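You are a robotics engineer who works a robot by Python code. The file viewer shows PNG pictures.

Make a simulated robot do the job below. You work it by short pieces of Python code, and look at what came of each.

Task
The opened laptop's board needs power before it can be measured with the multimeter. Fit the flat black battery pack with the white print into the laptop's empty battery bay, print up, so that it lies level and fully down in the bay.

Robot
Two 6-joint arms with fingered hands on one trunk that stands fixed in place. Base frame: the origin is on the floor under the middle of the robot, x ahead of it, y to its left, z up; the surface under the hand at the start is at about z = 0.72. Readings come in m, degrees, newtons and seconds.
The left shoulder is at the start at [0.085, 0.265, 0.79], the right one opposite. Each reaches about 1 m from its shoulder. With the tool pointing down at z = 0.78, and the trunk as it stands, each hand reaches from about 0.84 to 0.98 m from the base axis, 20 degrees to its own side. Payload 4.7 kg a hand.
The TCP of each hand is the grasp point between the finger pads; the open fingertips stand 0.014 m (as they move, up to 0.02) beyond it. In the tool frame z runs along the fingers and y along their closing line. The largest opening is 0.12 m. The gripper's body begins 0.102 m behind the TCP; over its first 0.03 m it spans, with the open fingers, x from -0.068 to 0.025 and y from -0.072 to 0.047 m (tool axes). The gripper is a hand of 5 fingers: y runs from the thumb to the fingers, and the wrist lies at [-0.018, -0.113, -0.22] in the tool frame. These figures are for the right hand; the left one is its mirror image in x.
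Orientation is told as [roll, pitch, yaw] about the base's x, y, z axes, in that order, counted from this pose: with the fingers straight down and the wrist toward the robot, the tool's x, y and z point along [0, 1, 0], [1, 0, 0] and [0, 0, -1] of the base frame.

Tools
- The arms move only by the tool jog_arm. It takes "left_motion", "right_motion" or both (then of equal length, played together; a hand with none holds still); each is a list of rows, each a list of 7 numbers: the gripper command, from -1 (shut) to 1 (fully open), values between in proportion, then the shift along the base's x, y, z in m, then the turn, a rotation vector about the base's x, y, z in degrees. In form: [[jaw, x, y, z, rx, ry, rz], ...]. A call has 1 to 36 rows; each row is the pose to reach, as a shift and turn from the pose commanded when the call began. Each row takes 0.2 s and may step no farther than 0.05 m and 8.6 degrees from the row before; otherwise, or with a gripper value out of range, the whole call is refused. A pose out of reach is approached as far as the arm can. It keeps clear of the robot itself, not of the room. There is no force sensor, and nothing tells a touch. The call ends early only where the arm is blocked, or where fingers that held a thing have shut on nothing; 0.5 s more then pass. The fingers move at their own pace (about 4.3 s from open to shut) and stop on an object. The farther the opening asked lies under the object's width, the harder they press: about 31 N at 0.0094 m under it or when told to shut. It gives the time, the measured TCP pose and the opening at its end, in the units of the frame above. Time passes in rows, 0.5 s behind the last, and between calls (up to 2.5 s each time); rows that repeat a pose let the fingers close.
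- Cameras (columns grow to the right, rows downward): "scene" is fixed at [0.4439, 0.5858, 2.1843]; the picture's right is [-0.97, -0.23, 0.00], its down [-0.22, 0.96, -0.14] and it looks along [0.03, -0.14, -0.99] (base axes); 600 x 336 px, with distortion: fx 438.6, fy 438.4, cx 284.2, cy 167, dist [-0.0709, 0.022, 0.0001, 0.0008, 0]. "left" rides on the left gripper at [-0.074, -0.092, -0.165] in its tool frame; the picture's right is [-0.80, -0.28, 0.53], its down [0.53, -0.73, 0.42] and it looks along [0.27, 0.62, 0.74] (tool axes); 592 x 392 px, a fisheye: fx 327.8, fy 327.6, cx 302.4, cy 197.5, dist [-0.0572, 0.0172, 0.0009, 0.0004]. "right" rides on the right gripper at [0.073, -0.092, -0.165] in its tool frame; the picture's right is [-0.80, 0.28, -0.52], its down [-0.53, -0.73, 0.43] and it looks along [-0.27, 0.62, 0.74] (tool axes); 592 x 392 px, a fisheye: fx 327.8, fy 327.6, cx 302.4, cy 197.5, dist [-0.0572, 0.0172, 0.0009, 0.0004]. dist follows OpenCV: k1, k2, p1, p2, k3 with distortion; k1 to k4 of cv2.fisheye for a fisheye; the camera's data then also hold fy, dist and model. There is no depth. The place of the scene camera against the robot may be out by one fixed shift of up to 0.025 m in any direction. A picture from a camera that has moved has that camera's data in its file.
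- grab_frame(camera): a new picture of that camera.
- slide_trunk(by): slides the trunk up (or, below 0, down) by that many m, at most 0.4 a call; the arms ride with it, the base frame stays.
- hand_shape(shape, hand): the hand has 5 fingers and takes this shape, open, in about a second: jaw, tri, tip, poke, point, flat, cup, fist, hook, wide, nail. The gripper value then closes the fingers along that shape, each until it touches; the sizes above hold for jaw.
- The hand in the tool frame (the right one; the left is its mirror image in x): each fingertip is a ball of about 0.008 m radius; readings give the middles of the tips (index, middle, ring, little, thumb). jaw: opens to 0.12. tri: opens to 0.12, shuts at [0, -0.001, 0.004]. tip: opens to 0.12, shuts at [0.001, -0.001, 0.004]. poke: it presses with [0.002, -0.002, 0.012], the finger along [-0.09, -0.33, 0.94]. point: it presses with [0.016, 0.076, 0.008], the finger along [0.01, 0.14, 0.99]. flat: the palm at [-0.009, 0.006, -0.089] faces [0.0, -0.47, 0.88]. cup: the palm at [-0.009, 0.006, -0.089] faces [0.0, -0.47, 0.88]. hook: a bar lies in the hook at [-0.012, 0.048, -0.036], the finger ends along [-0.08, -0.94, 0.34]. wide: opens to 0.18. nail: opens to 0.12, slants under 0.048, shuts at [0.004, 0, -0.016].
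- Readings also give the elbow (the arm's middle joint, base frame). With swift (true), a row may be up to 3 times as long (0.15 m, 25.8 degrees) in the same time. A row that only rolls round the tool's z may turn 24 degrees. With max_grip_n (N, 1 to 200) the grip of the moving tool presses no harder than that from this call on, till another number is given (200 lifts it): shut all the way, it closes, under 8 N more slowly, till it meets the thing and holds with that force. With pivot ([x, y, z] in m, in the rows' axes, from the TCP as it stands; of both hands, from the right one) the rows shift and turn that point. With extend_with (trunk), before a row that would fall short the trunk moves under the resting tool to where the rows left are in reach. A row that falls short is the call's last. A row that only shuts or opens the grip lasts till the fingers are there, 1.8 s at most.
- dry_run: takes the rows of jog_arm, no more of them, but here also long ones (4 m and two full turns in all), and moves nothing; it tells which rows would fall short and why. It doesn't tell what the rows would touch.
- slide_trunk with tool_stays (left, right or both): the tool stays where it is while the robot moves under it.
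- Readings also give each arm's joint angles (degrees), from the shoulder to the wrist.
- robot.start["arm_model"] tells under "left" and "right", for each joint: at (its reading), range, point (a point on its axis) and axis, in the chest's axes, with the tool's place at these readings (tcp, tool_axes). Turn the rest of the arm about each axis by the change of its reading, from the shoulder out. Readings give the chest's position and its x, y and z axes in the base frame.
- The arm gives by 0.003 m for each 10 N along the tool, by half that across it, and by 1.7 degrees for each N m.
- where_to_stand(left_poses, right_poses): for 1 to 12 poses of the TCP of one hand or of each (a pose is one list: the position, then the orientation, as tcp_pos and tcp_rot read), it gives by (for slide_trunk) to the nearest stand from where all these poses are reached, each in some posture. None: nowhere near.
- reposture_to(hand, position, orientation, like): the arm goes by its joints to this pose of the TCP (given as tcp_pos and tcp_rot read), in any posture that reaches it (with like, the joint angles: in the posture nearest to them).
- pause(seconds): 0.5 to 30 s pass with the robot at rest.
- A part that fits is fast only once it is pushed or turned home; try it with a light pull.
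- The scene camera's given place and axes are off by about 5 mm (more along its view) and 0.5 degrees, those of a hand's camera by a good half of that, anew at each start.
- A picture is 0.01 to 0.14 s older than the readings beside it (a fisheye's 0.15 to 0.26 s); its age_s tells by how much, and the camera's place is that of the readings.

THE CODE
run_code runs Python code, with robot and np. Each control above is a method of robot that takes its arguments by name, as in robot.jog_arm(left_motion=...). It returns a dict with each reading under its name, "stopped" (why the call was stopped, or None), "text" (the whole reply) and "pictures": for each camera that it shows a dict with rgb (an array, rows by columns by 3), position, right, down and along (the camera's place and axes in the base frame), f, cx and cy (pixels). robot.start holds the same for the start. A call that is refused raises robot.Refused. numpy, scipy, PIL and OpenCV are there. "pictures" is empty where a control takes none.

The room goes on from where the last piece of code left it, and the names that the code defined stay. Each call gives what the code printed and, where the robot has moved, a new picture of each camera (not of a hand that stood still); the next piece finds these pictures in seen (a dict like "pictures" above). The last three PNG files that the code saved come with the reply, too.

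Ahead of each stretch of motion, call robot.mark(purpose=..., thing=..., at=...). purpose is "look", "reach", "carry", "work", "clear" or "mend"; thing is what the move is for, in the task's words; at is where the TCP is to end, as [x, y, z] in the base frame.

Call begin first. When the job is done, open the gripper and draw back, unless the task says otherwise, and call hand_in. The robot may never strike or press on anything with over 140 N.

Request:
begin()

```text
The code runs in /workdir/runs/start0.
t: 0.0
left_tcp_pos: [0.4709, 0.5333, 0.8999]
left_tcp_rot: [-0.1, 0.2, 0.1]
left_finger_gap: 0.1194
left_shape: jaw
left_fingertips: [[-0.008, 0.0667, 0.0039], [0.0124, 0.0675, 0.0052], [0.0326, 0.0696, -0.0001], [0.0507, 0.0667, -0.0219], [-0.0004, -0.0688, 0.0029]]
left_joint angles: [43.2, 105.2, 0.0, 105.7, 102.4, -91.4, 27.1]
left_elbow: [0.1185, 0.6707, 0.927]
right_tcp_pos: [0.6934, 0.1173, 1.0195]
right_tcp_rot: [-0.1, 0.1, 0.0]
right_finger_gap: 0.1197
right_shape: jaw
right_fingertips: [[0.0067, 0.0679, 0.0042], [-0.0124, 0.0677, 0.0048], [-0.0327, 0.0685, -0.0004], [-0.0509, 0.0671, -0.0222], [-0.0004, -0.0689, 0.0036]]
right_joint angles: [120.4, -0.1, 0.0, 35.6, 11.7, -113.4, 32.7]
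right_elbow: [0.4272, -0.0665, 1.0022]
trunk travel left (down, up): [-0.261, 0.679]
chest position: [0.0024, 0.0027, 0.7835]
chest axes: [[1.0, 0.0004, -0.0036], [-0.0004, 1.0, -0.003], [0.0036, 0.003, 1.0]]
at 0 s; pictures: scene, right, left
```

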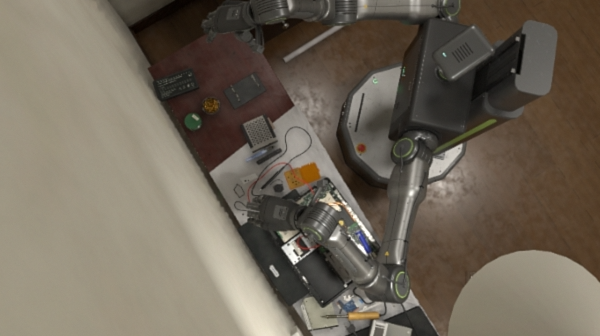

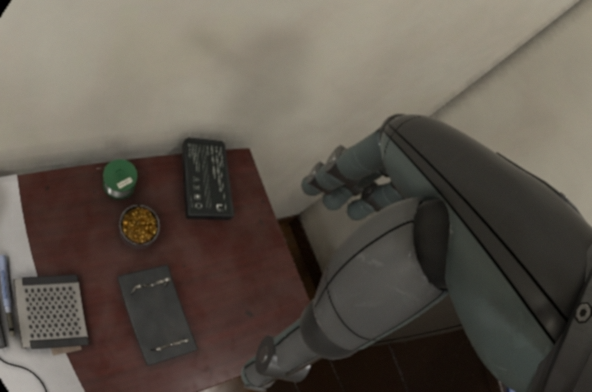

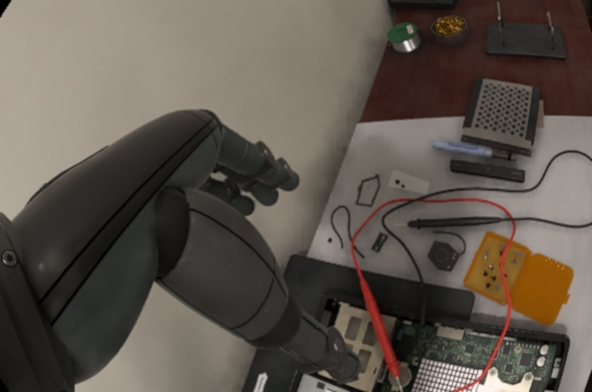

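```python
from PIL import Image
import cv2, json
st=robot.start
print(st.keys())
for k,p in st['pictures'].items():
    print(k,{kk:(vv if kk!='rgb' else vv.shape) for kk,vv in p.items()})
def save(p,name,scale=3,box=None):
    im=Image.fromarray(p['rgb'] if isinstance(p,dict) else p)
    if box: im=im.crop(box)
    im=im.resize((int(im.width*scale),int(im.height*scale)),Image.LANCZOS)
    im.save(name)
P0=st['pictures']
save(P0['scene'],'s.png',4,(130,0,450,336))
save(P0['right'],'r.png',2.5)
save(P0['left'],'l.png',2.5)
print(json.dumps(st['arm_model']))
```

```text
dict_keys(['stopped', 'text', 't', 'left_tcp_pos', 'left_tcp_rot', 'left_finger_gap', 'left_shape', 'left_fingertips', 'left_joint angles', 'left_elbow', 'right_tcp_pos', 'right_tcp_rot', 'right_finger_gap', 'right_shape', 'right_fingertips', 'right_joint angles', 'right_elbow', 'trunk travel left (down, up)', 'chest position', 'chest axes', 'pictures', 'arm_model'])
scene {'position': array([0.4439, 0.5858, 2.1843]), 'right': array([-0.9742, -0.2259,  0.    ]), 'down': array([-0.2235,  0.9641, -0.1432]), 'along': array([ 0.0323, -0.1395, -0.9897]), 'f': 438.6, 'cx': 284.2, 'cy': 167.0, 'fy': 438.4, 'dist': array([-0.0709,  0.022 ,  0.0001,  0.0008,  0.    ]), 'model': 'radial', 'age_s': 0.077, 'rgb': (336, 600, 3)}
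right {'position': array([0.6007, 0.1933, 1.1862]), 'right': array([ 0.2799, -0.8025,  0.5269]), 'down': array([-0.7318, -0.5337, -0.424 ]), 'along': array([ 0.6215, -0.2669, -0.7365]), 'f': 327.8, 'cx': 302.4, 'cy': 197.5, 'fy': 327.6, 'dist': array([-0.0572,  0.0172,  0.0009,  0.0004]), 'model': 'fisheye', 'age_s': 0.192, 'rgb': (392, 592, 3)}
left {'position': array([0.3785, 0.4612, 1.065 ]), 'right': array([-0.2795, -0.8049, -0.5236]), 'down': array([-0.7336,  0.5308, -0.4244]), 'along': array([ 0.6195,  0.2654, -0.7388]), 'f': 327.8, 'cx': 302.4, 'cy': 197.5, 'fy': 327.6, 'dist': array([-0.0572,  0.0172,  0.0009,  0.0004]), 'model': 'fisheye', 'age_s': 0.177, 'rgb': (392, 592, 3)}
{"left": {"at": [43.18, 105.21, 0.0, 105.73, 102.41, -91.36, 27.06], "range": [[-66.0, 170.0], [-23.0, 147.0], [0.0, 0.0], [2.0, 144.0], [-164.0, 164.0], [-115.0, 115.0], [-172.0, 172.0]], "point": [[0.0671, 0.1889, 0.0012], [0.0824, 0.2626, 0.0072], [0.0853, 0.3858, 0.0423], [0.1156, 0.6665, 0.1456], [0.195, 0.647, 0.218], [0.3488, 0.5456, 0.3414], [0.3821, 0.5458, 0.2977]], "axis": [[0.0011, -0.9544, -0.2984], [0.7268, -0.2042, 0.6558], [0.0, 0.0, 0.0], [0.6864, 0.1846, -0.7034], [-0.6935, 0.4572, -0.5568], [-0.3612, -0.8893, -0.2804], [-0.6067, -0.0042, 0.7949]], "slides": [false, false, false, false, false, false, false], "tcp": [0.4636, 0.5289, 0.1217], "tool_axes": [[-0.0004, 1.0, 0.005], [1.0, 0.0003, 0.0061], [0.0061, 0.005, -1.0]]}, "right": {"at": [120.35, -0.08, 0.0, 35.6, 11.7, -113.37, 32.74], "range": [[-66.0, 170.0], [-23.0, 147.0], [0.0, 0.0], [2.0, 144.0], [-164.0, 164.0], [-115.0, 115.0], [-172.0, 172.0]], "point": [[0.0671, -0.1937, 0.0], [0.0863, -0.2594, 0.032], [0.1917, -0.2049, 0.0803], [0.4211, -0.0697, 0.2198], [0.4889, -0.017, 0.2873], [0.5716, 0.0923, 0.4616], [0.605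, 0.0925, 0.4179]], "axis": [[-0.0011, -0.9562, 0.2926], [0.5083, -0.2525, -0.8233], [0.0, 0.0, 0.0], [0.2546, -0.8692, 0.4238], [0.373, 0.4926, 0.7863], [0.4302, -0.8427, 0.3239], [0.6067, 0.0042, -0.7949]], "slides": [false, false, false, false, false, false, false], "tcp": [0.6864, 0.1113, 0.2421], "tool_axes": [[-0.0003, 1.0, 0.0051], [1.0, 0.0002, 0.0061], [0.0061, 0.0051, -1.0]]}}
at 0 s; pictures: s.png, r.png, l.png
```

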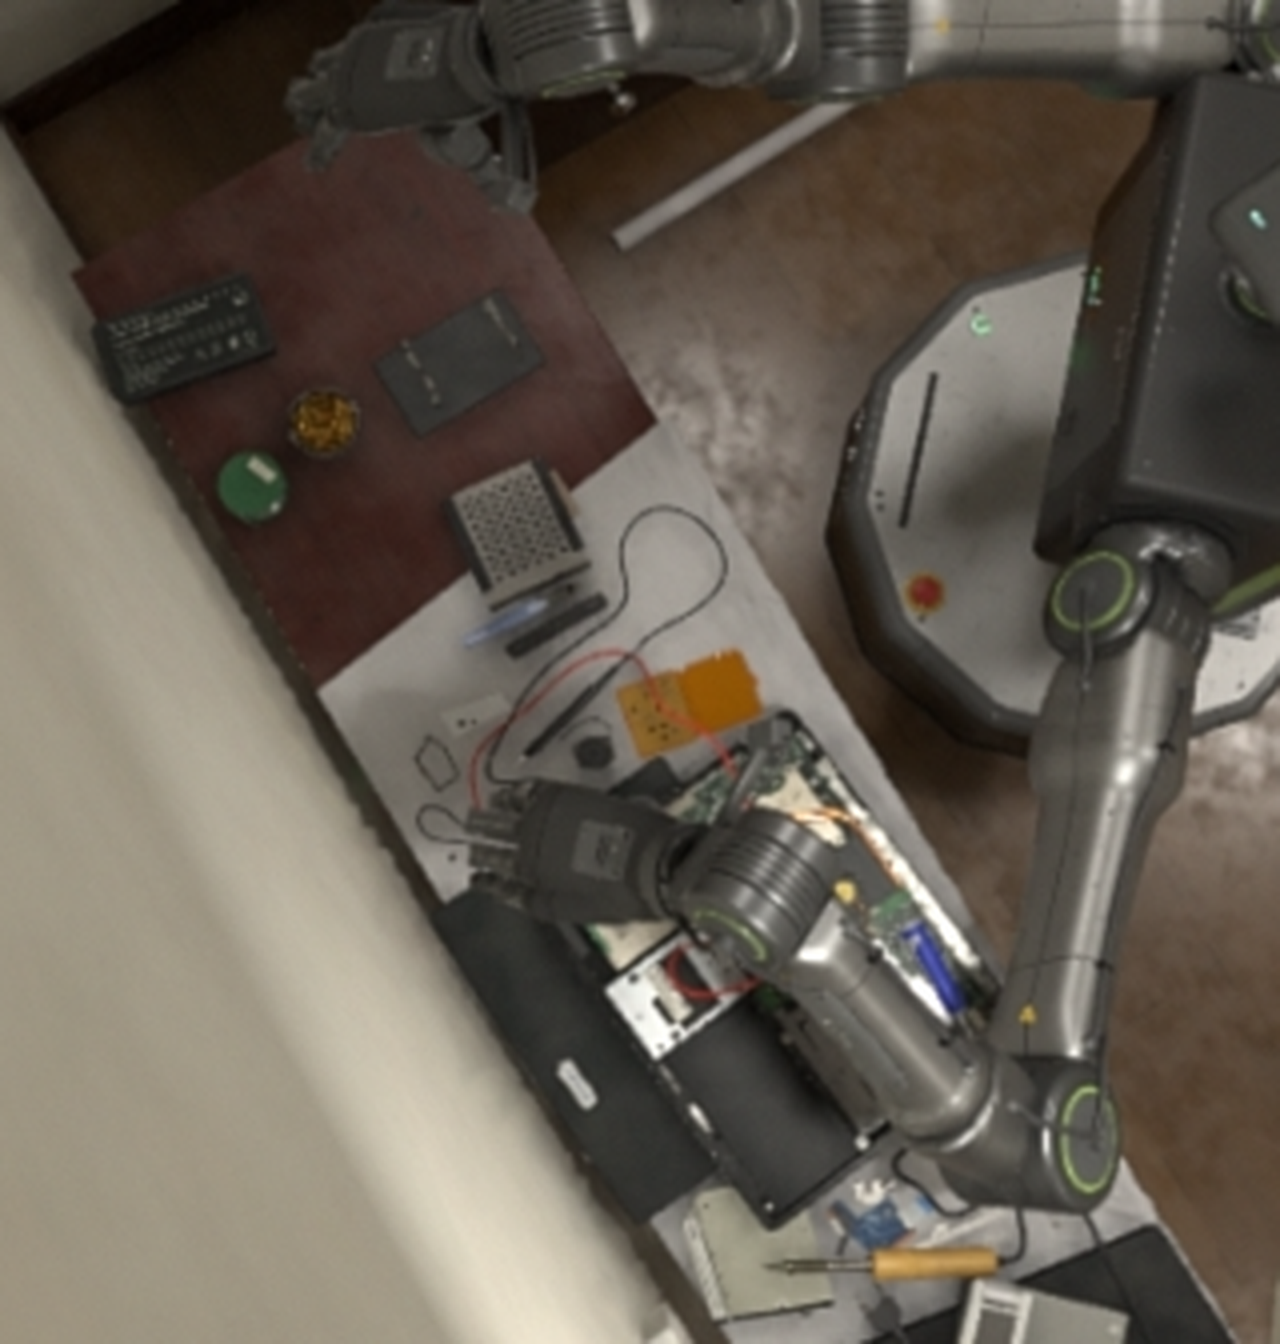

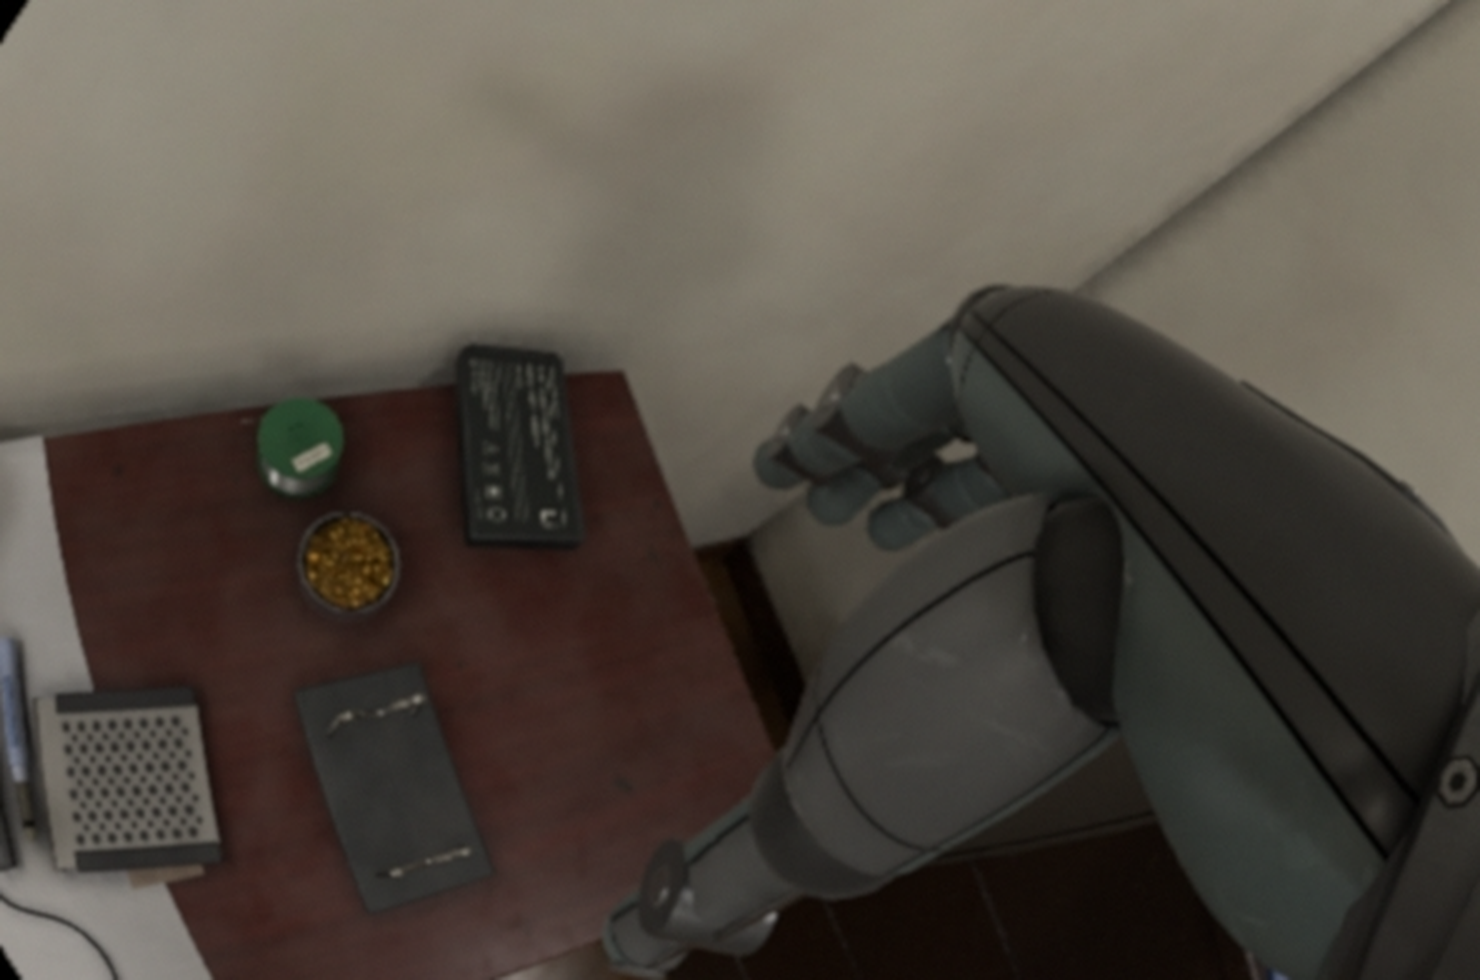

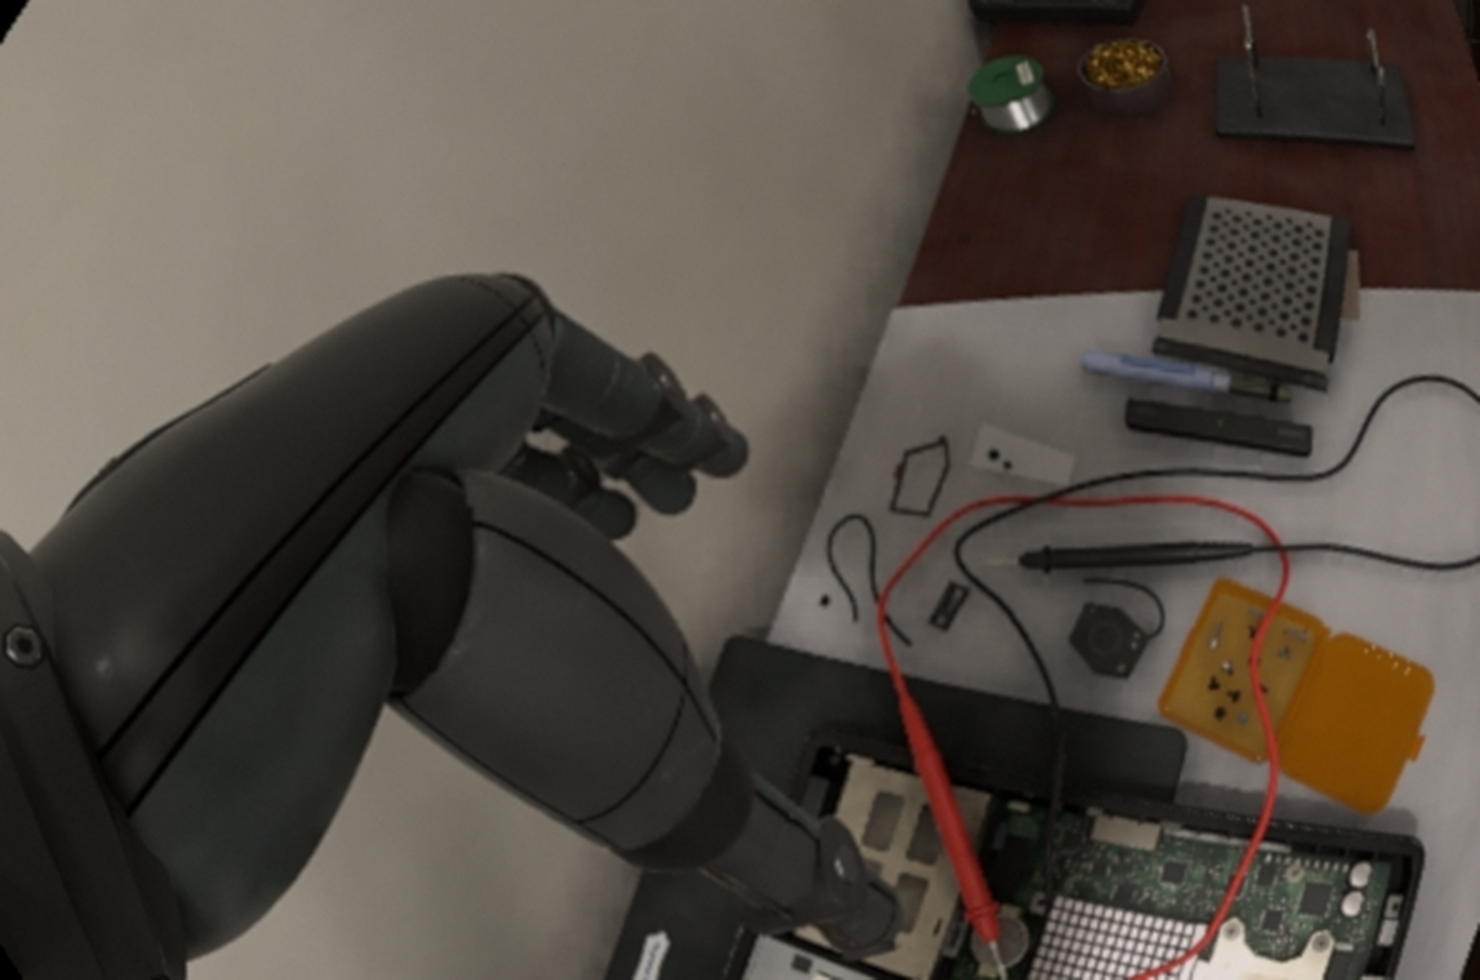

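```python
from scipy.spatial.transform import Rotation as Rot
def K(p): return np.array([[p['f'],0,p['cx']],[0,p['fy'],p['cy']],[0,0,1.]])
def Rc(p):
    R=np.array([p['right'],p['down'],p['along']]).T
    u,s,vt=np.linalg.svd(R); return u@vt
def ray(p,uv):
    uv=np.array(uv,float).reshape(-1,1,2)
    if p['model']=='fisheye': n=cv2.fisheye.undistortPoints(uv,K(p),np.array(p['dist'],float))
    else: n=cv2.undistortPoints(uv,K(p),np.array(p['dist'],float))
    n=n.reshape(-1,2); d=np.c_[n,np.ones(len(n))]@Rc(p).T
    return d/np.linalg.norm(d,axis=1,keepdims=True)
def onz(p,uv,z):
    d=ray(p,uv); o=np.array(p['position']); t=(z-o[2])/d[:,2]
    return o+d*t[:,None]
def proj(p,X):
    X=np.array(X,float).reshape(-1,3); c=(X-p['position'])@Rc(p)
    if p['model']=='fisheye':
        r=np.hypot(c[:,0],c[:,1]); th=np.arctan2(r,c[:,2]); k=p['dist']
        td=th*(1+k[0]*th**2+k[1]*th**4+k[2]*th**6+k[3]*th**8)
        s=td/np.maximum(r,1e-12)
        return np.c_[p['f']*c[:,0]*s+p['cx'],p['fy']*c[:,1]*s+p['cy']]
    uv,_=cv2.projectPoints(c.reshape(-1,1,3),np.zeros(3),np.zeros(3),K(p),np.array(p['dist'],float))
    return uv.reshape(-1,2)
def tri(obs):
    A=np.zeros((3,3));b=np.zeros(3)
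    for p,uv in obs:
        d=ray(p,uv)[0];M=np.eye(3)-np.outer(d,d);A+=M;b+=M@p['position']
    X=np.linalg.solve(A,b)
    return X,[np.round(proj(p,X)[0]-np.array(uv),1) for p,uv in obs]
from PIL import ImageDraw
def crop(p,name,box,scale=8,gamma=1.0,grid=10,pts=None,polys=None):
    a=p['rgb'].astype(float)/255
    a=(np.clip(a,0,1)**gamma*255).astype(np.uint8)
    im=Image.fromarray(a).crop(box)
    im=im.resize((int(im.width*scale),int(im.height*scale)),Image.BICUBIC)
    d=ImageDraw.Draw(im)
    T=lambda u,v:((u-box[0]+.5)*scale,(v-box[1]+.5)*scale)
    if grid:
        for u in range((box[0]//grid+1)*grid,box[2],grid):
            x,_=T(u,0); d.line([(x,0),(x,8)],fill='yellow'); d.text((x+2,8),str(u),fill='yellow')
        for v in range((box[1]//grid+1)*grid,box[3],grid):
            _,y=T(0,v); d.line([(0,y),(8,y)],fill='yellow'); d.text((10,y-4),str(v),fill='yellow')
    if pts is not None:
        for u,v in pts:
            x,y=T(u,v); d.ellipse([x-2,y-2,x+2,y+2],outline='red')
    if polys:
        for pl,c in polys:
            d.line([T(*q) for q in pl],fill=c,width=1)
    im.save(name)
np.set_printoptions(precision=4,suppress=True)
crop(P0['scene'],'s.png',(140,55,220,115),14,0.7)
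crop(P0['right'],'r.png',(165,125,265,230),10,0.7)
crop(P0['scene'],'l.png',(265,215,375,320),10,0.6)
```

```text
at 0 s; pictures: s.png, r.png, l.png
```

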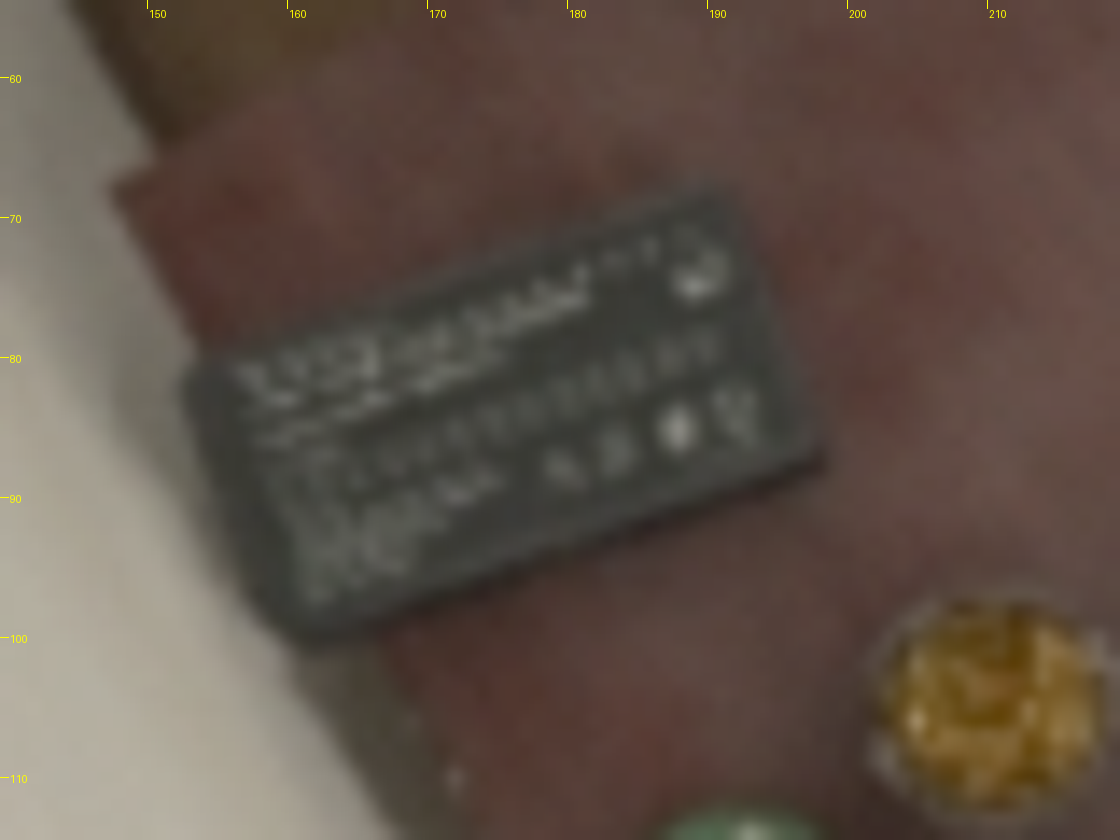

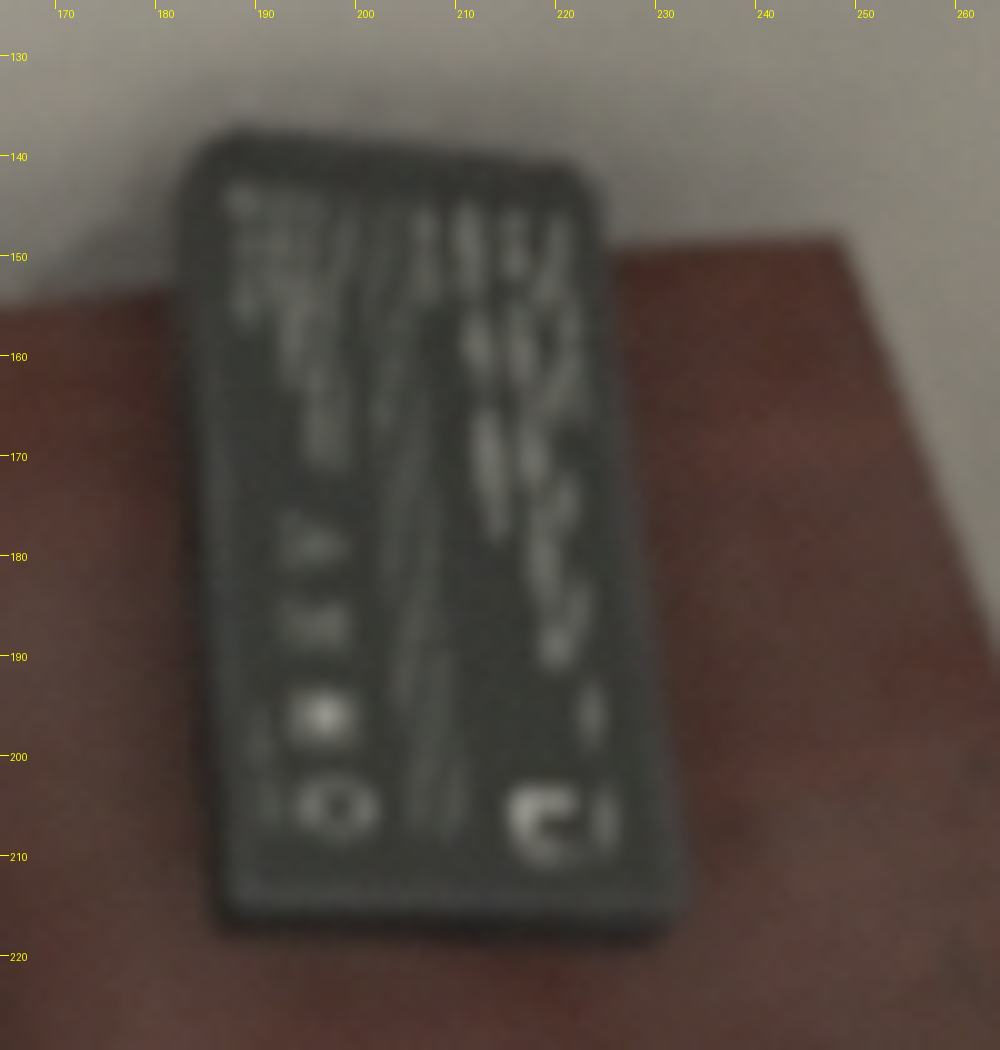

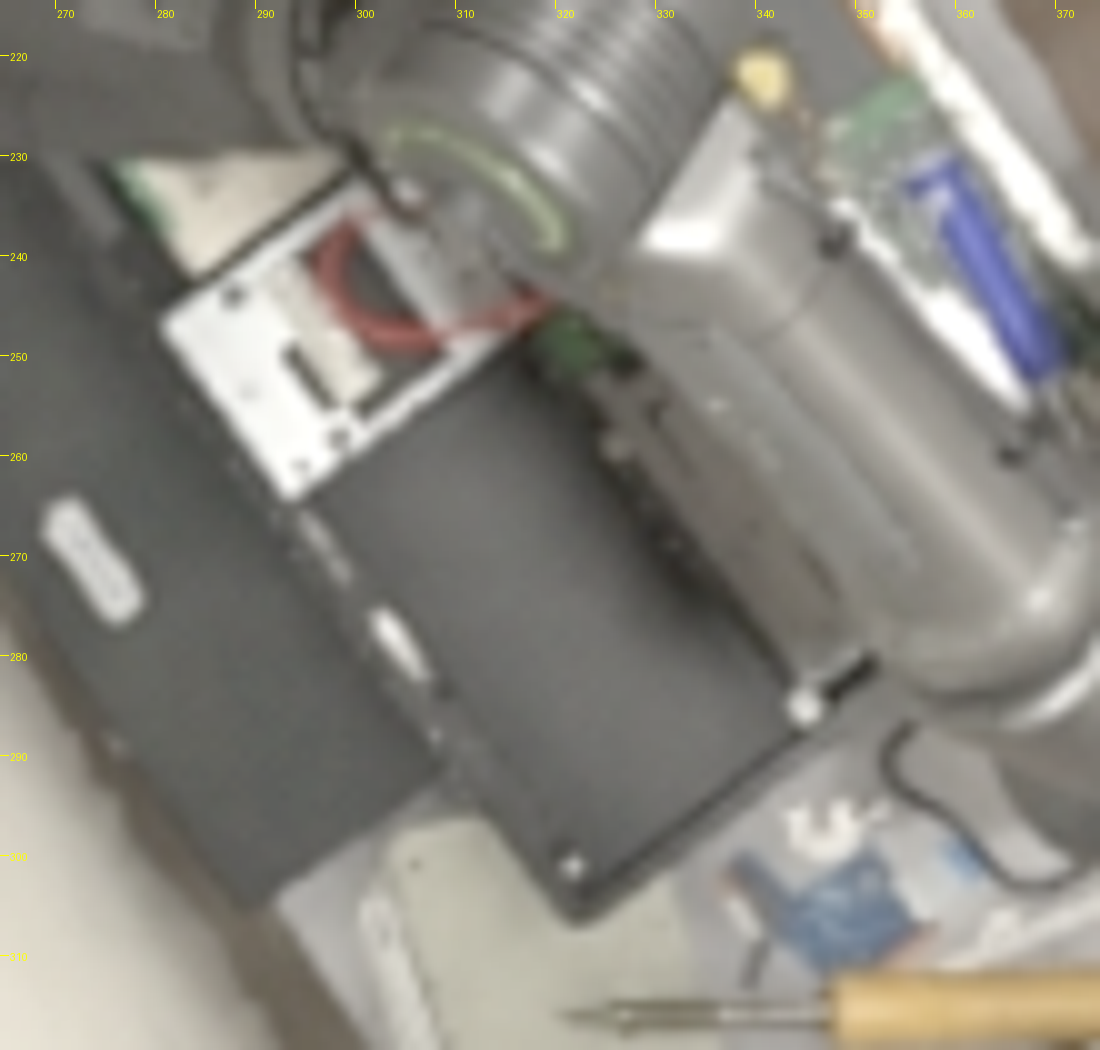

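```python
S,Rr,L=P0['scene'],P0['right'],P0['left']
print('table corner',tri([(S,(147,67.7)),(Rr,(249,147.8))]))
print('white dot',tri([(S,(187.9,85)),(Rr,(197,195.9))]))
print('bat near L',tri([(S,(198,86.5)),(Rr,(187,215.2))]))
print('bat near R',tri([(S,(191.5,67.2)),(Rr,(233.5,216.3))]))
print('label',tri([(S,(130+261/4-.5,467/4-.5)),(Rr,(312/2.5-.5,458/2.5-.5))]))
print('label LR',tri([(L,(1025/2.5-.5,72/2.5-.5)),(Rr,(312/2.5-.5,458/2.5-.5))]))
print('cloth corner',tri([(S,(130+319/4-.5,690/4-.5)),(Rr,(44/2.5-.5,437/2.5-.5))]))
print('cloth corner LR',tri([(L,(897/2.5-.5,307/2.5-.5)),(Rr,(44/2.5-.5,437/2.5-.5))]))
print('cloth corner LS',tri([(L,(897/2.5-.5,307/2.5-.5)),(S,(130+319/4-.5,690/4-.5))]))
print('stand LR',tri([(L,(1216/2.5-.5,130/2.5-.5)),(Rr,(297/2.5-.5,690/2.5-.5))]))
print('stand LR2',tri([(L,(1414/2.5-.5,141/2.5-.5)),(Rr,(372/2.5-.5,910/2.5-.5))]))
for z in (0.72,0.73,0.74):
    print(z)
    B=onz(Rr,[(187,215.2),(233.5,216.3),(224,141),(183,137)],z);print(B,[np.linalg.norm(B[i]-B[i-1]).round(4) for i in range(4)])
    B=onz(S,[(198,86.5),(191.5,67.2),(152,81),(159.5,100.5)],z);print(B,[np.linalg.norm(B[i]-B[i-1]).round(4) for i in range(4)])
    B=onz(S,[(295.5,264),(317,249),(343.5,286),(323,302)],z);print(B,[np.linalg.norm(B[i]-B[i-1]).round(4) for i in range(4)])
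```

```text
table corner (array([1.0409, 0.1517, 0.7104]), [array([0.8, 3.2]), array([ 5.7, -0.1])])
white dot (array([0.869 , 0.1884, 0.7431]), [array([1.8, 2.8]), array([ 6.6, -2.1])])
bat near L (array([0.8314, 0.1864, 0.7454]), [array([2.2, 2.9]), array([ 7.2, -3.2])])
bat near R (array([0.8816, 0.1184, 0.7251]), [array([1. , 2.8]), array([ 5.9, -0.7])])
label (array([0.8081, 0.2923, 0.7682]), [array([2.8, 2.2]), array([ 6.4, -4.6])])
label LR (array([0.7998, 0.2984, 0.7635]), [array([1. , 0.2]), array([-0.2, -1.2])])
cloth corner (array([0.721 , 0.4561, 0.7429]), [array([2.5, 0.8]), array([ 3.4, -4.4])])
cloth corner LR (array([0.714 , 0.4601, 0.7356]), [array([0.1, 0. ]), array([-0. , -0.1])])
cloth corner LS (array([0.7346, 0.4565, 0.7163]), [array([ 1.7, -1.6]), array([-0.1,  1.1])])
stand LR (array([0.6876, 0.2364, 0.7413]), [array([1. , 0.2]), array([-0.3, -1.2])])
stand LR2 (array([0.6011, 0.1484, 0.7429]), [array([0.6, 0.1]), array([-0.2, -0.7])])
0.72
[[0.8329 0.1934 0.72  ]
 [0.8773 0.126  0.72  ]
 [1.003  0.2093 0.72  ]
 [0.9576 0.2756 0.72  ]] [np.float64(0.1494), np.float64(0.0807), np.float64(0.1507), np.float64(0.0804)]
[[0.8485 0.171  0.72  ]
 [0.8893 0.1076 0.72  ]
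 [1.0123 0.1872 0.72  ]
 [0.967  0.2497 0.72  ]] [np.float64(0.1422), np.float64(0.0754), np.float64(0.1465), np.float64(0.0772)]
[[0.3831 0.6843 0.72  ]
 [0.3249 0.6209 0.72  ]
 [0.2145 0.7183 0.72  ]
 [0.2688 0.7831 0.72  ]] [np.float64(0.1511), np.float64(0.086), np.float64(0.1472), np.float64(0.0845)]
0.73
[[0.8279 0.1934 0.73  ]
 [0.8714 0.1274 0.73  ]
 [0.9943 0.2089 0.73  ]
 [0.9499 0.2739 0.73  ]] [np.float64(0.1462), np.float64(0.079), np.float64(0.1475), np.float64(0.0787)]
[[0.8457 0.1738 0.73  ]
 [0.8862 0.1109 0.73  ]
 [1.0084 0.1899 0.73  ]
 [0.9634 0.252  0.73  ]] [np.float64(0.1412), np.float64(0.0748), np.float64(0.1455), np.float64(0.0767)]
[[0.3835 0.6836 0.73  ]
 [0.3257 0.6207 0.73  ]
 [0.2161 0.7174 0.73  ]
 [0.27   0.7818 0.73  ]] [np.float64(0.1501), np.float64(0.0854), np.float64(0.1462), np.float64(0.0839)]
0.74
[[0.8229 0.1934 0.74  ]
 [0.8655 0.1289 0.74  ]
 [0.9857 0.2086 0.74  ]
 [0.9423 0.2721 0.74  ]] [np.float64(0.143), np.float64(0.0773), np.float64(0.1443), np.float64(0.0769)]
[[0.843  0.1767 0.74  ]
 [0.8832 0.1142 0.74  ]
 [1.0045 0.1926 0.74  ]
 [0.9598 0.2543 0.74  ]] [np.float64(0.1403), np.float64(0.0743), np.float64(0.1445), np.float64(0.0761)]
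[[0.3839 0.683  0.74  ]
 [0.3265 0.6204 0.74  ]
 [0.2176 0.7165 0.74  ]
 [0.2711 0.7804 0.74  ]] [np.float64(0.149), np.float64(0.0848), np.float64(0.1452), np.float64(0.0834)]
at 0 s; pictures: none, as the robot has not moved
```

```python
crop(S,'s.png',(100,0,300,180),6,0.6)
crop(Rr,'r.png',(0,130,330,392),4,0.6)
crop(L,'l.png',(290,0,592,340),4,0.7)
```

```text
at 0 s; pictures: s.png, r.png, l.png
```

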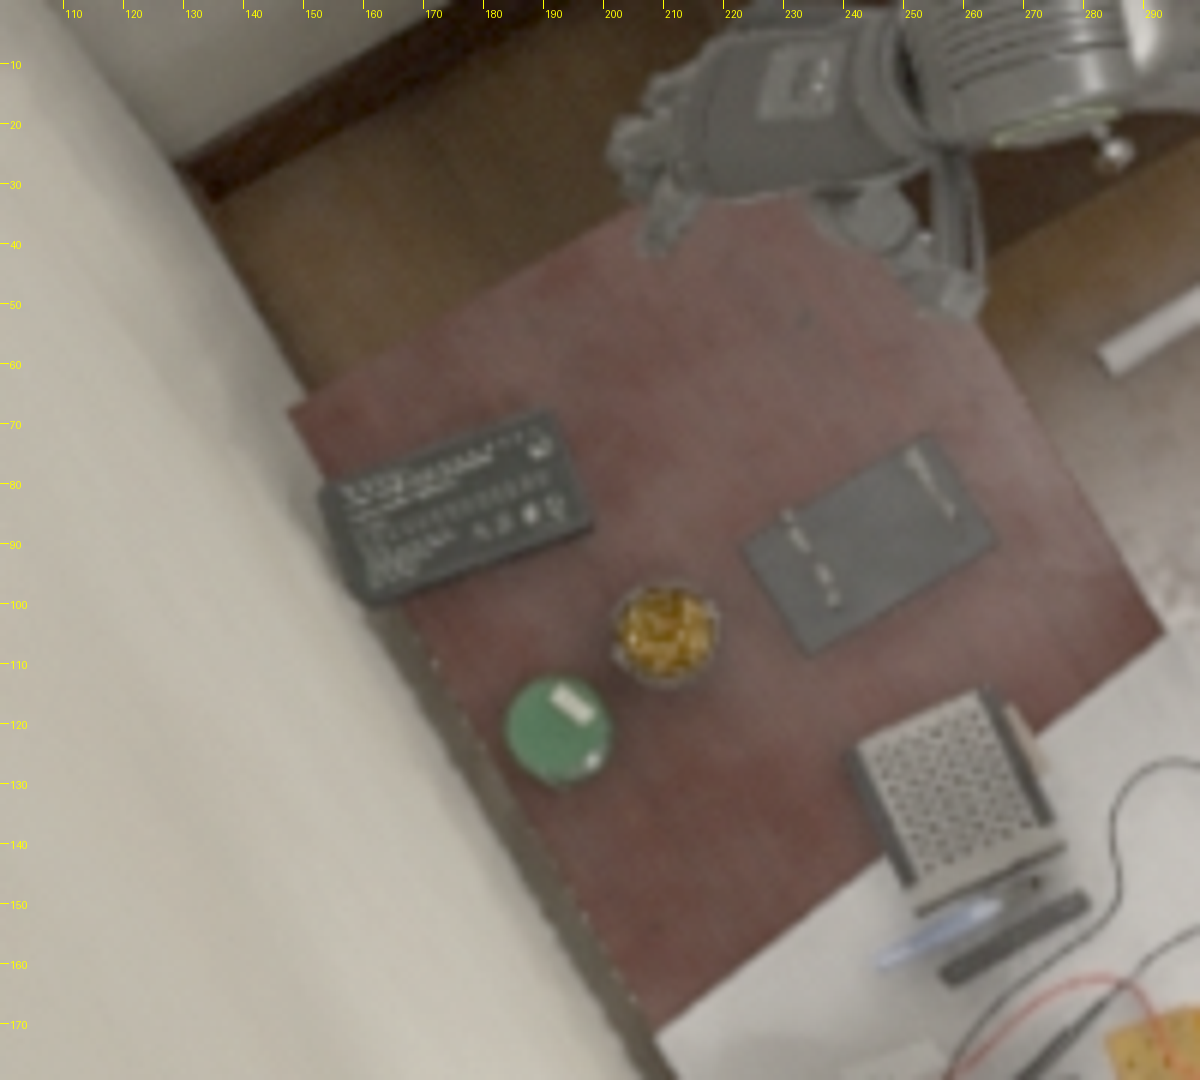

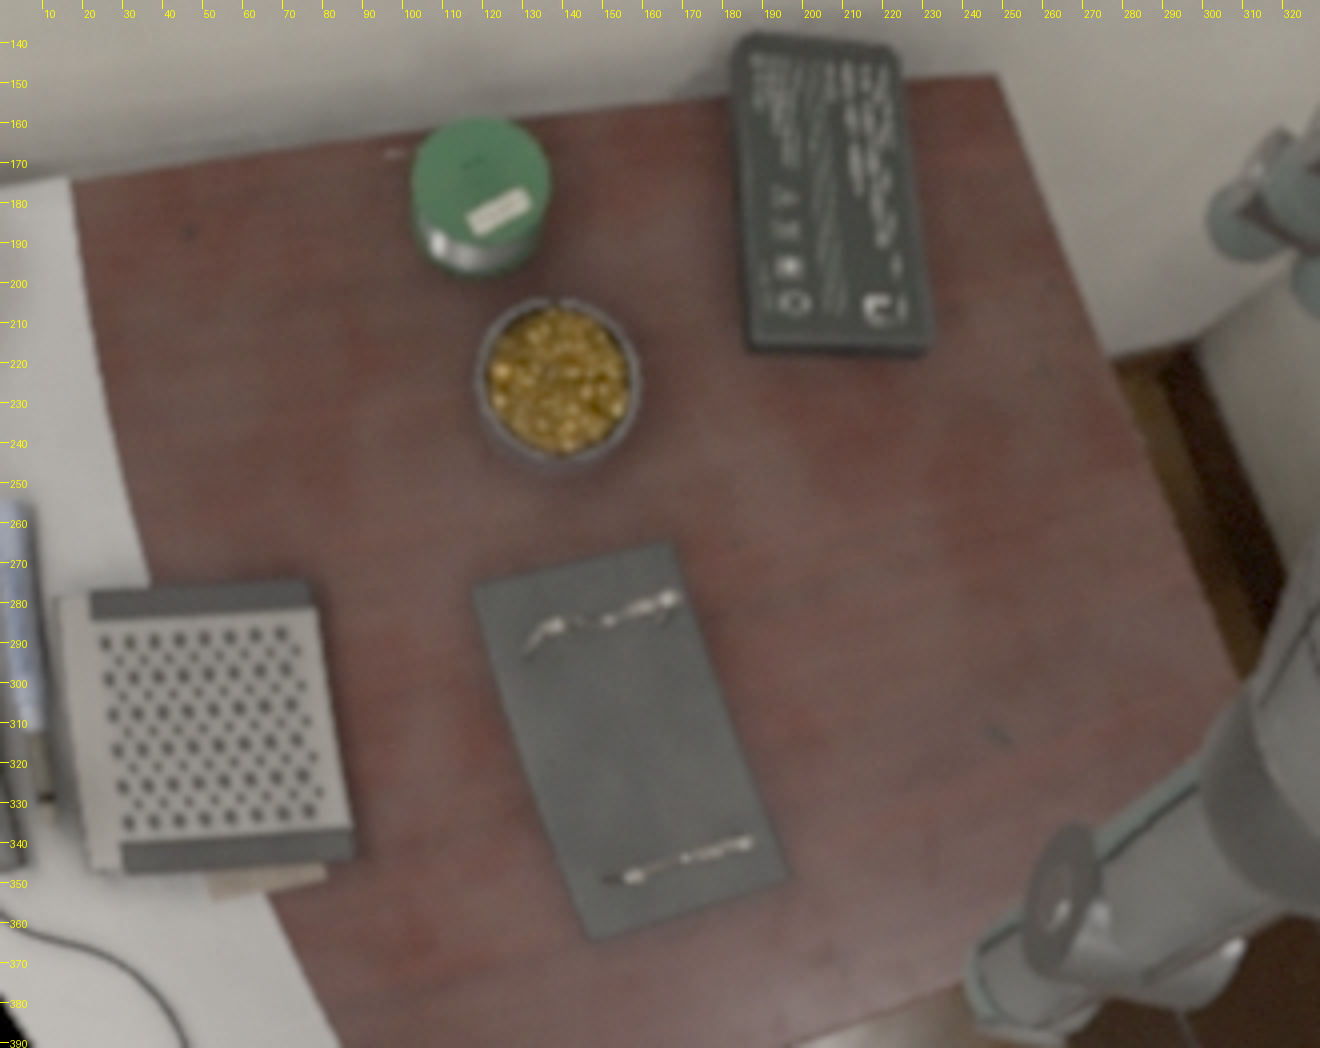

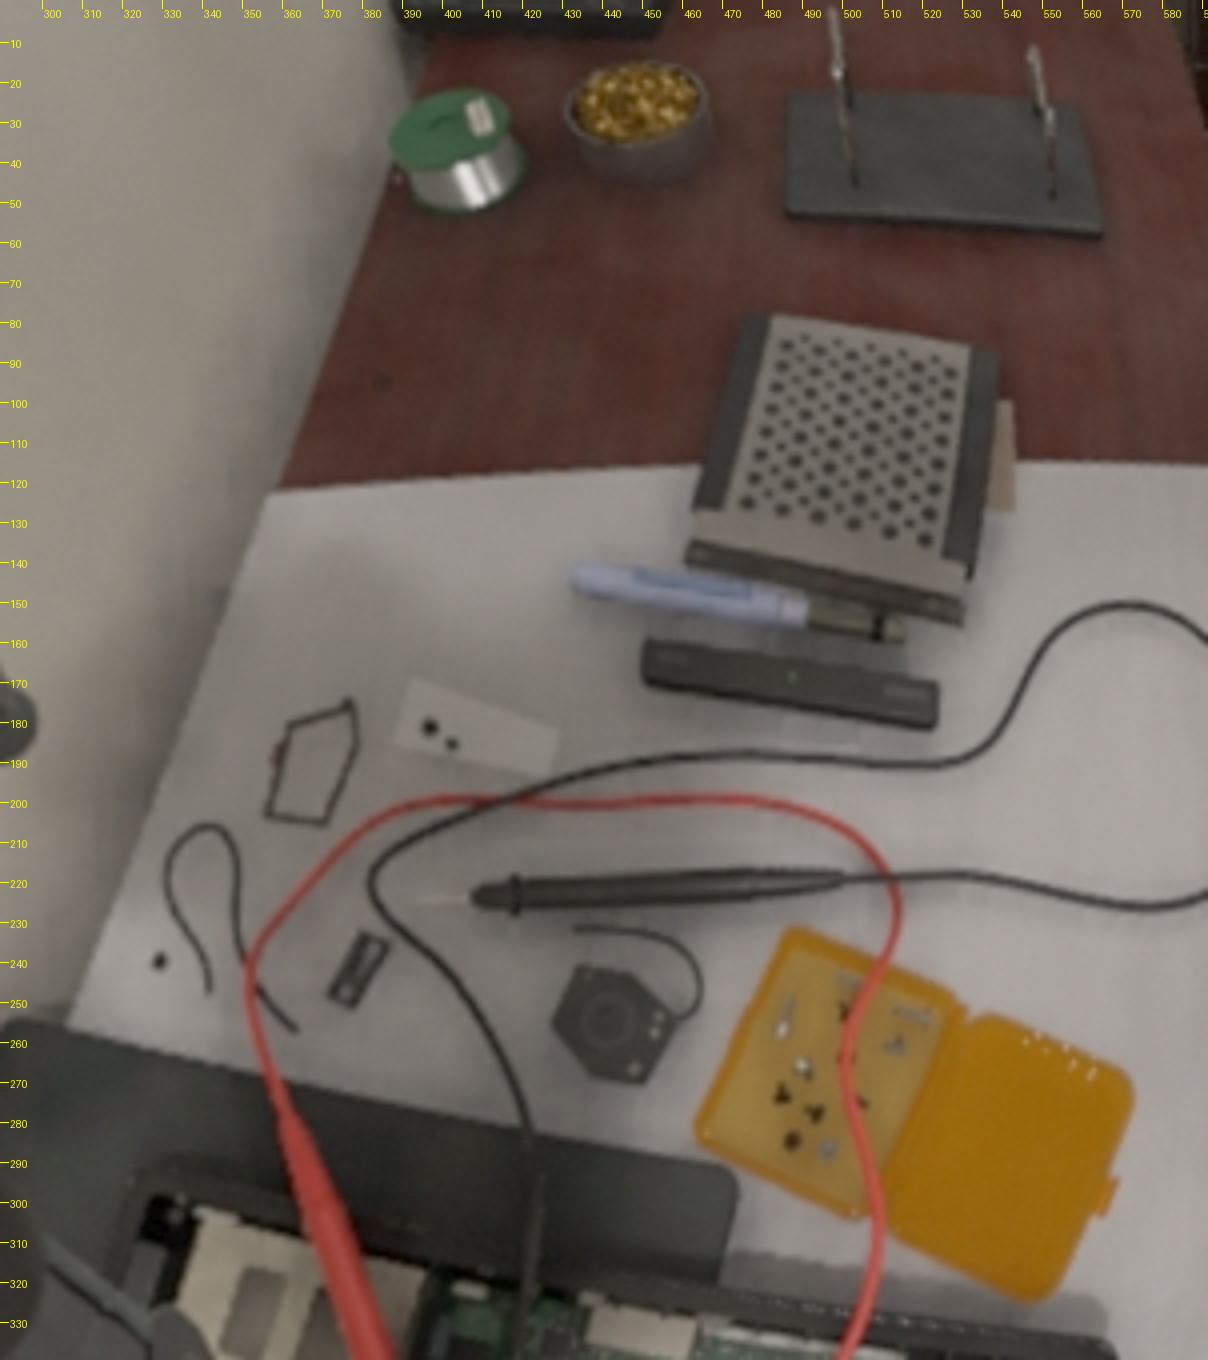

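```python
from scipy.optimize import least_squares
s_=lambda x,y:(100+x/6-.5,y/6-.5); r_=lambda x,y:(x/4-.5,130+y/4-.5); l_=lambda x,y:(290+x/4-.5,y/4-.5); s4=lambda x,y:(130+x/4-.5,y/4-.5)
pts={ # name:(on table?, obs)
'tcorner':(1,{'S':s_(286,410),'R':r_(998,73)}),
'dot':(0,{'S':(187.9,85),'R':(197,195.9)}),
'label':(0,{'S':s_(573,705),'R':r_(499,211),'L':l_(480,117)}),
'green':(0,{'S':s_(558,729),'R':r_(481,181),'L':l_(450,129)}),
'cloth':(1,{'S':s_(654,1036),'R':r_(69,177),'L':l_(268,494)}),
'st1':(0,{'S':s_(811,655),'R':r_(472,586),'L':l_(786,210)}),
'st2':(0,{'S':s_(998,540),'R':r_(592,944),'L':l_(1104,229)}),
'st3':(0,{'S':s_(927,432),'R':r_(792,878),'L':l_(1078,102)}),
'st4':(0,{'S':s_(742,545),'R':r_(672,541),'L':l_(787,91)}),
'spot':(1,{'R':r_(188,232),'L':l_(382,382)}),
'spot2':(1,{'R':r_(999,737),'S':s_(803,319)}),
'tan1':(0,{'R':r_(326,878),'L':l_(1013,401),'S':s_(1015,703)}),
'tan2':(0,{'R':r_(211,902),'L':l_(1016,512),'S':s_(1053,768)}),
'cad1':(0,{'R':r_(314,608),'L':l_(772,315),'S':s_(857,746)}),
'cad2':(0,{'R':r_(350,826),'L':l_(971,347),'S':s_(976,692)}),
'screw':(1,{'L':l_(160,961),'S':s4(452,857)}),
'scr2':(1,{'L':l_(430,727),'S':s4(461,723)}),
'spk':(0,{'L':l_(610,1022),'S':s4(593,752)}),
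'or1':(0,{'L':l_(792,922),'S':s4(615,688)}),
'or2':(0,{'L':l_(692,1137),'S':s4(645,760)}),
'cl2':(1,{'S':s_(1166,632)}),
}
del pts['cl2']
cams={'S':S,'R':Rr,'L':L}
def adj(p,d):
    q=dict(p); R=Rot.from_rotvec(d[3:6]).as_matrix()@Rc(p)
    q['position']=p['position']+d[:3]; q['right'],q['down'],q['along']=R.T; return q
names=list(pts)
X0=np.array([tri([(cams[c],uv) for c,uv in pts[n][1].items()])[0] for n in names])
def res(x):
    cs={c:adj(cams[c],x[6*i:6*i+6]) for i,c in enumerate('SRL')}; zt=x[18]; X=x[19:].reshape(-1,3); r=[]
    for n,Xi in zip(names,X):
        for c,uv in pts[n][1].items(): r+=list((proj(cs[c],Xi)[0]-uv)/0.5)
        if pts[n][0]: r.append((Xi[2]-zt)/0.001)
    r+=list(x[0:3]/0.015)+list(x[3:6]/0.006)
    for i in (1,2): r+=list(x[6*i:6*i+3]/0.002)+list(x[6*i+3:6*i+6]/0.004)
    return np.array(r)
sol=least_squares(res,np.r_[np.zeros(18),0.73,X0.ravel()],loss='soft_l1',x_scale=0.01)
x=sol.x; print(x[:18].reshape(3,6),x[18],sol.cost)
cov=np.linalg.inv(sol.jac.T@sol.jac); print('sd zt',np.sqrt(cov[18,18]))
for n,Xi in zip(names,x[19:].reshape(-1,3)): print(n,Xi)
dS=x[:6].copy()
S1,R1,L1=[adj(cams[c],x[6*i:6*i+6]) for i,c in enumerate('SRL')]
zt=x[18]
print('room corner floor',onz(S1,[s_(212,207),s_(310,390),s_(545,0)],0))
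print('wall floor line',onz(S1,[s_(212,207),s_(310,390),s_(365,620),s_(640,1070),s4(690,1335)],0))
print('table far edge',onz(S1,[s_(286,410),s_(654,1036),s4(648,1225)],zt))
print('skirt top corner',tri([(S1,s_(180,165)),(R1,r_(1195,340))]))
for z in (zt+0.01,):
    B=onz(R1,[(187,215.2),(233.5,216.3),(224,141),(182.5,137)],z);print(B,[np.linalg.norm(B[i]-B[i-1]).round(4) for i in range(4)])
    B=onz(S1,[(198,86.5),(191.5,67.2),(152,81),(159.5,101)],z);print(B,[np.linalg.norm(B[i]-B[i-1]).round(4) for i in range(4)])
    B=onz(S1,[(295.5,264),(317,249),(343.5,286),(323,302)],z);print(B,[np.linalg.norm(B[i]-B[i-1]).round(4) for i in range(4)])
```

```text
[[-0.0048  0.0013 -0.0235  0.0013  0.004   0.0033]
 [ 0.0013 -0.0001 -0.0002 -0.0016 -0.0033 -0.0004]
 [-0.0012  0.0001  0.0005  0.001   0.0009 -0.0024]] 0.7317310958512058 7.933233901888522
sd zt 0.004717786339109947
tcorner [1.0173 0.1615 0.7317]
dot [0.8577 0.1946 0.7512]
label [0.8035 0.2975 0.7601]
green [0.8094 0.3106 0.7588]
cloth [0.7181 0.4625 0.7316]
st1 [0.6885 0.2355 0.7385]
st2 [0.6002 0.1466 0.7396]
st3 [0.654  0.0937 0.7407]
st4 [0.7421 0.1819 0.7397]
spot [0.7328 0.403  0.7322]
spot2 [0.7405 0.0405 0.7317]
tan1 [0.5716 0.2347 0.7334]
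tan2 [0.5405 0.2661 0.733 ]
cad1 [0.6492 0.2791 0.7408]
cad2 [0.5925 0.2343 0.7408]
screw [0.5768 0.5677 0.7316]
scr2 [0.5962 0.4603 0.7317]
spk [0.4854 0.4591 0.735 ]
or1 [0.4801 0.4038 0.7364]
or2 [0.4432 0.4552 0.7506]
room corner floor [[ 1.4317 -0.2237  0.    ]
 [ 1.2987 -0.0798  0.    ]
 [ 1.1965 -0.4784  0.    ]]
wall floor line [[ 1.4317 -0.2237  0.    ]
 [ 1.2987 -0.0798  0.    ]
 [ 1.1949  0.1082  0.    ]
 [ 0.8668  0.4275  0.    ]
 [ 0.2361  1.0456  0.    ]]
table far edge [[1.0178 0.1607 0.7317]
 [0.7192 0.4616 0.7317]
 [0.3564 0.8151 0.7317]]
skirt top corner (array([ 1.4098, -0.2044,  0.1281]), [array([-0. ,  0.2]), array([0.2, 0.1])])
[[0.8251 0.1925 0.7417]
 [0.8676 0.1281 0.7417]
 [0.9878 0.2076 0.7417]
 [0.9437 0.2717 0.7417]] [np.float64(0.1427), np.float64(0.0771), np.float64(0.1442), np.float64(0.0778)]
[[0.8262 0.1888 0.7417]
 [0.8657 0.1277 0.7417]
 [0.9844 0.2051 0.7417]
 [0.9399 0.2671 0.7417]] [np.float64(0.1381), np.float64(0.0728), np.float64(0.1417), np.float64(0.0762)]
[[0.374  0.6842 0.7417]
 [0.3178 0.6225 0.7417]
 [0.2104 0.7166 0.7417]
 [0.2628 0.7797 0.7417]] [np.float64(0.1466), np.float64(0.0834), np.float64(0.1428), np.float64(0.082)]
at 0 s; pictures: none, as the robot has not moved
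```

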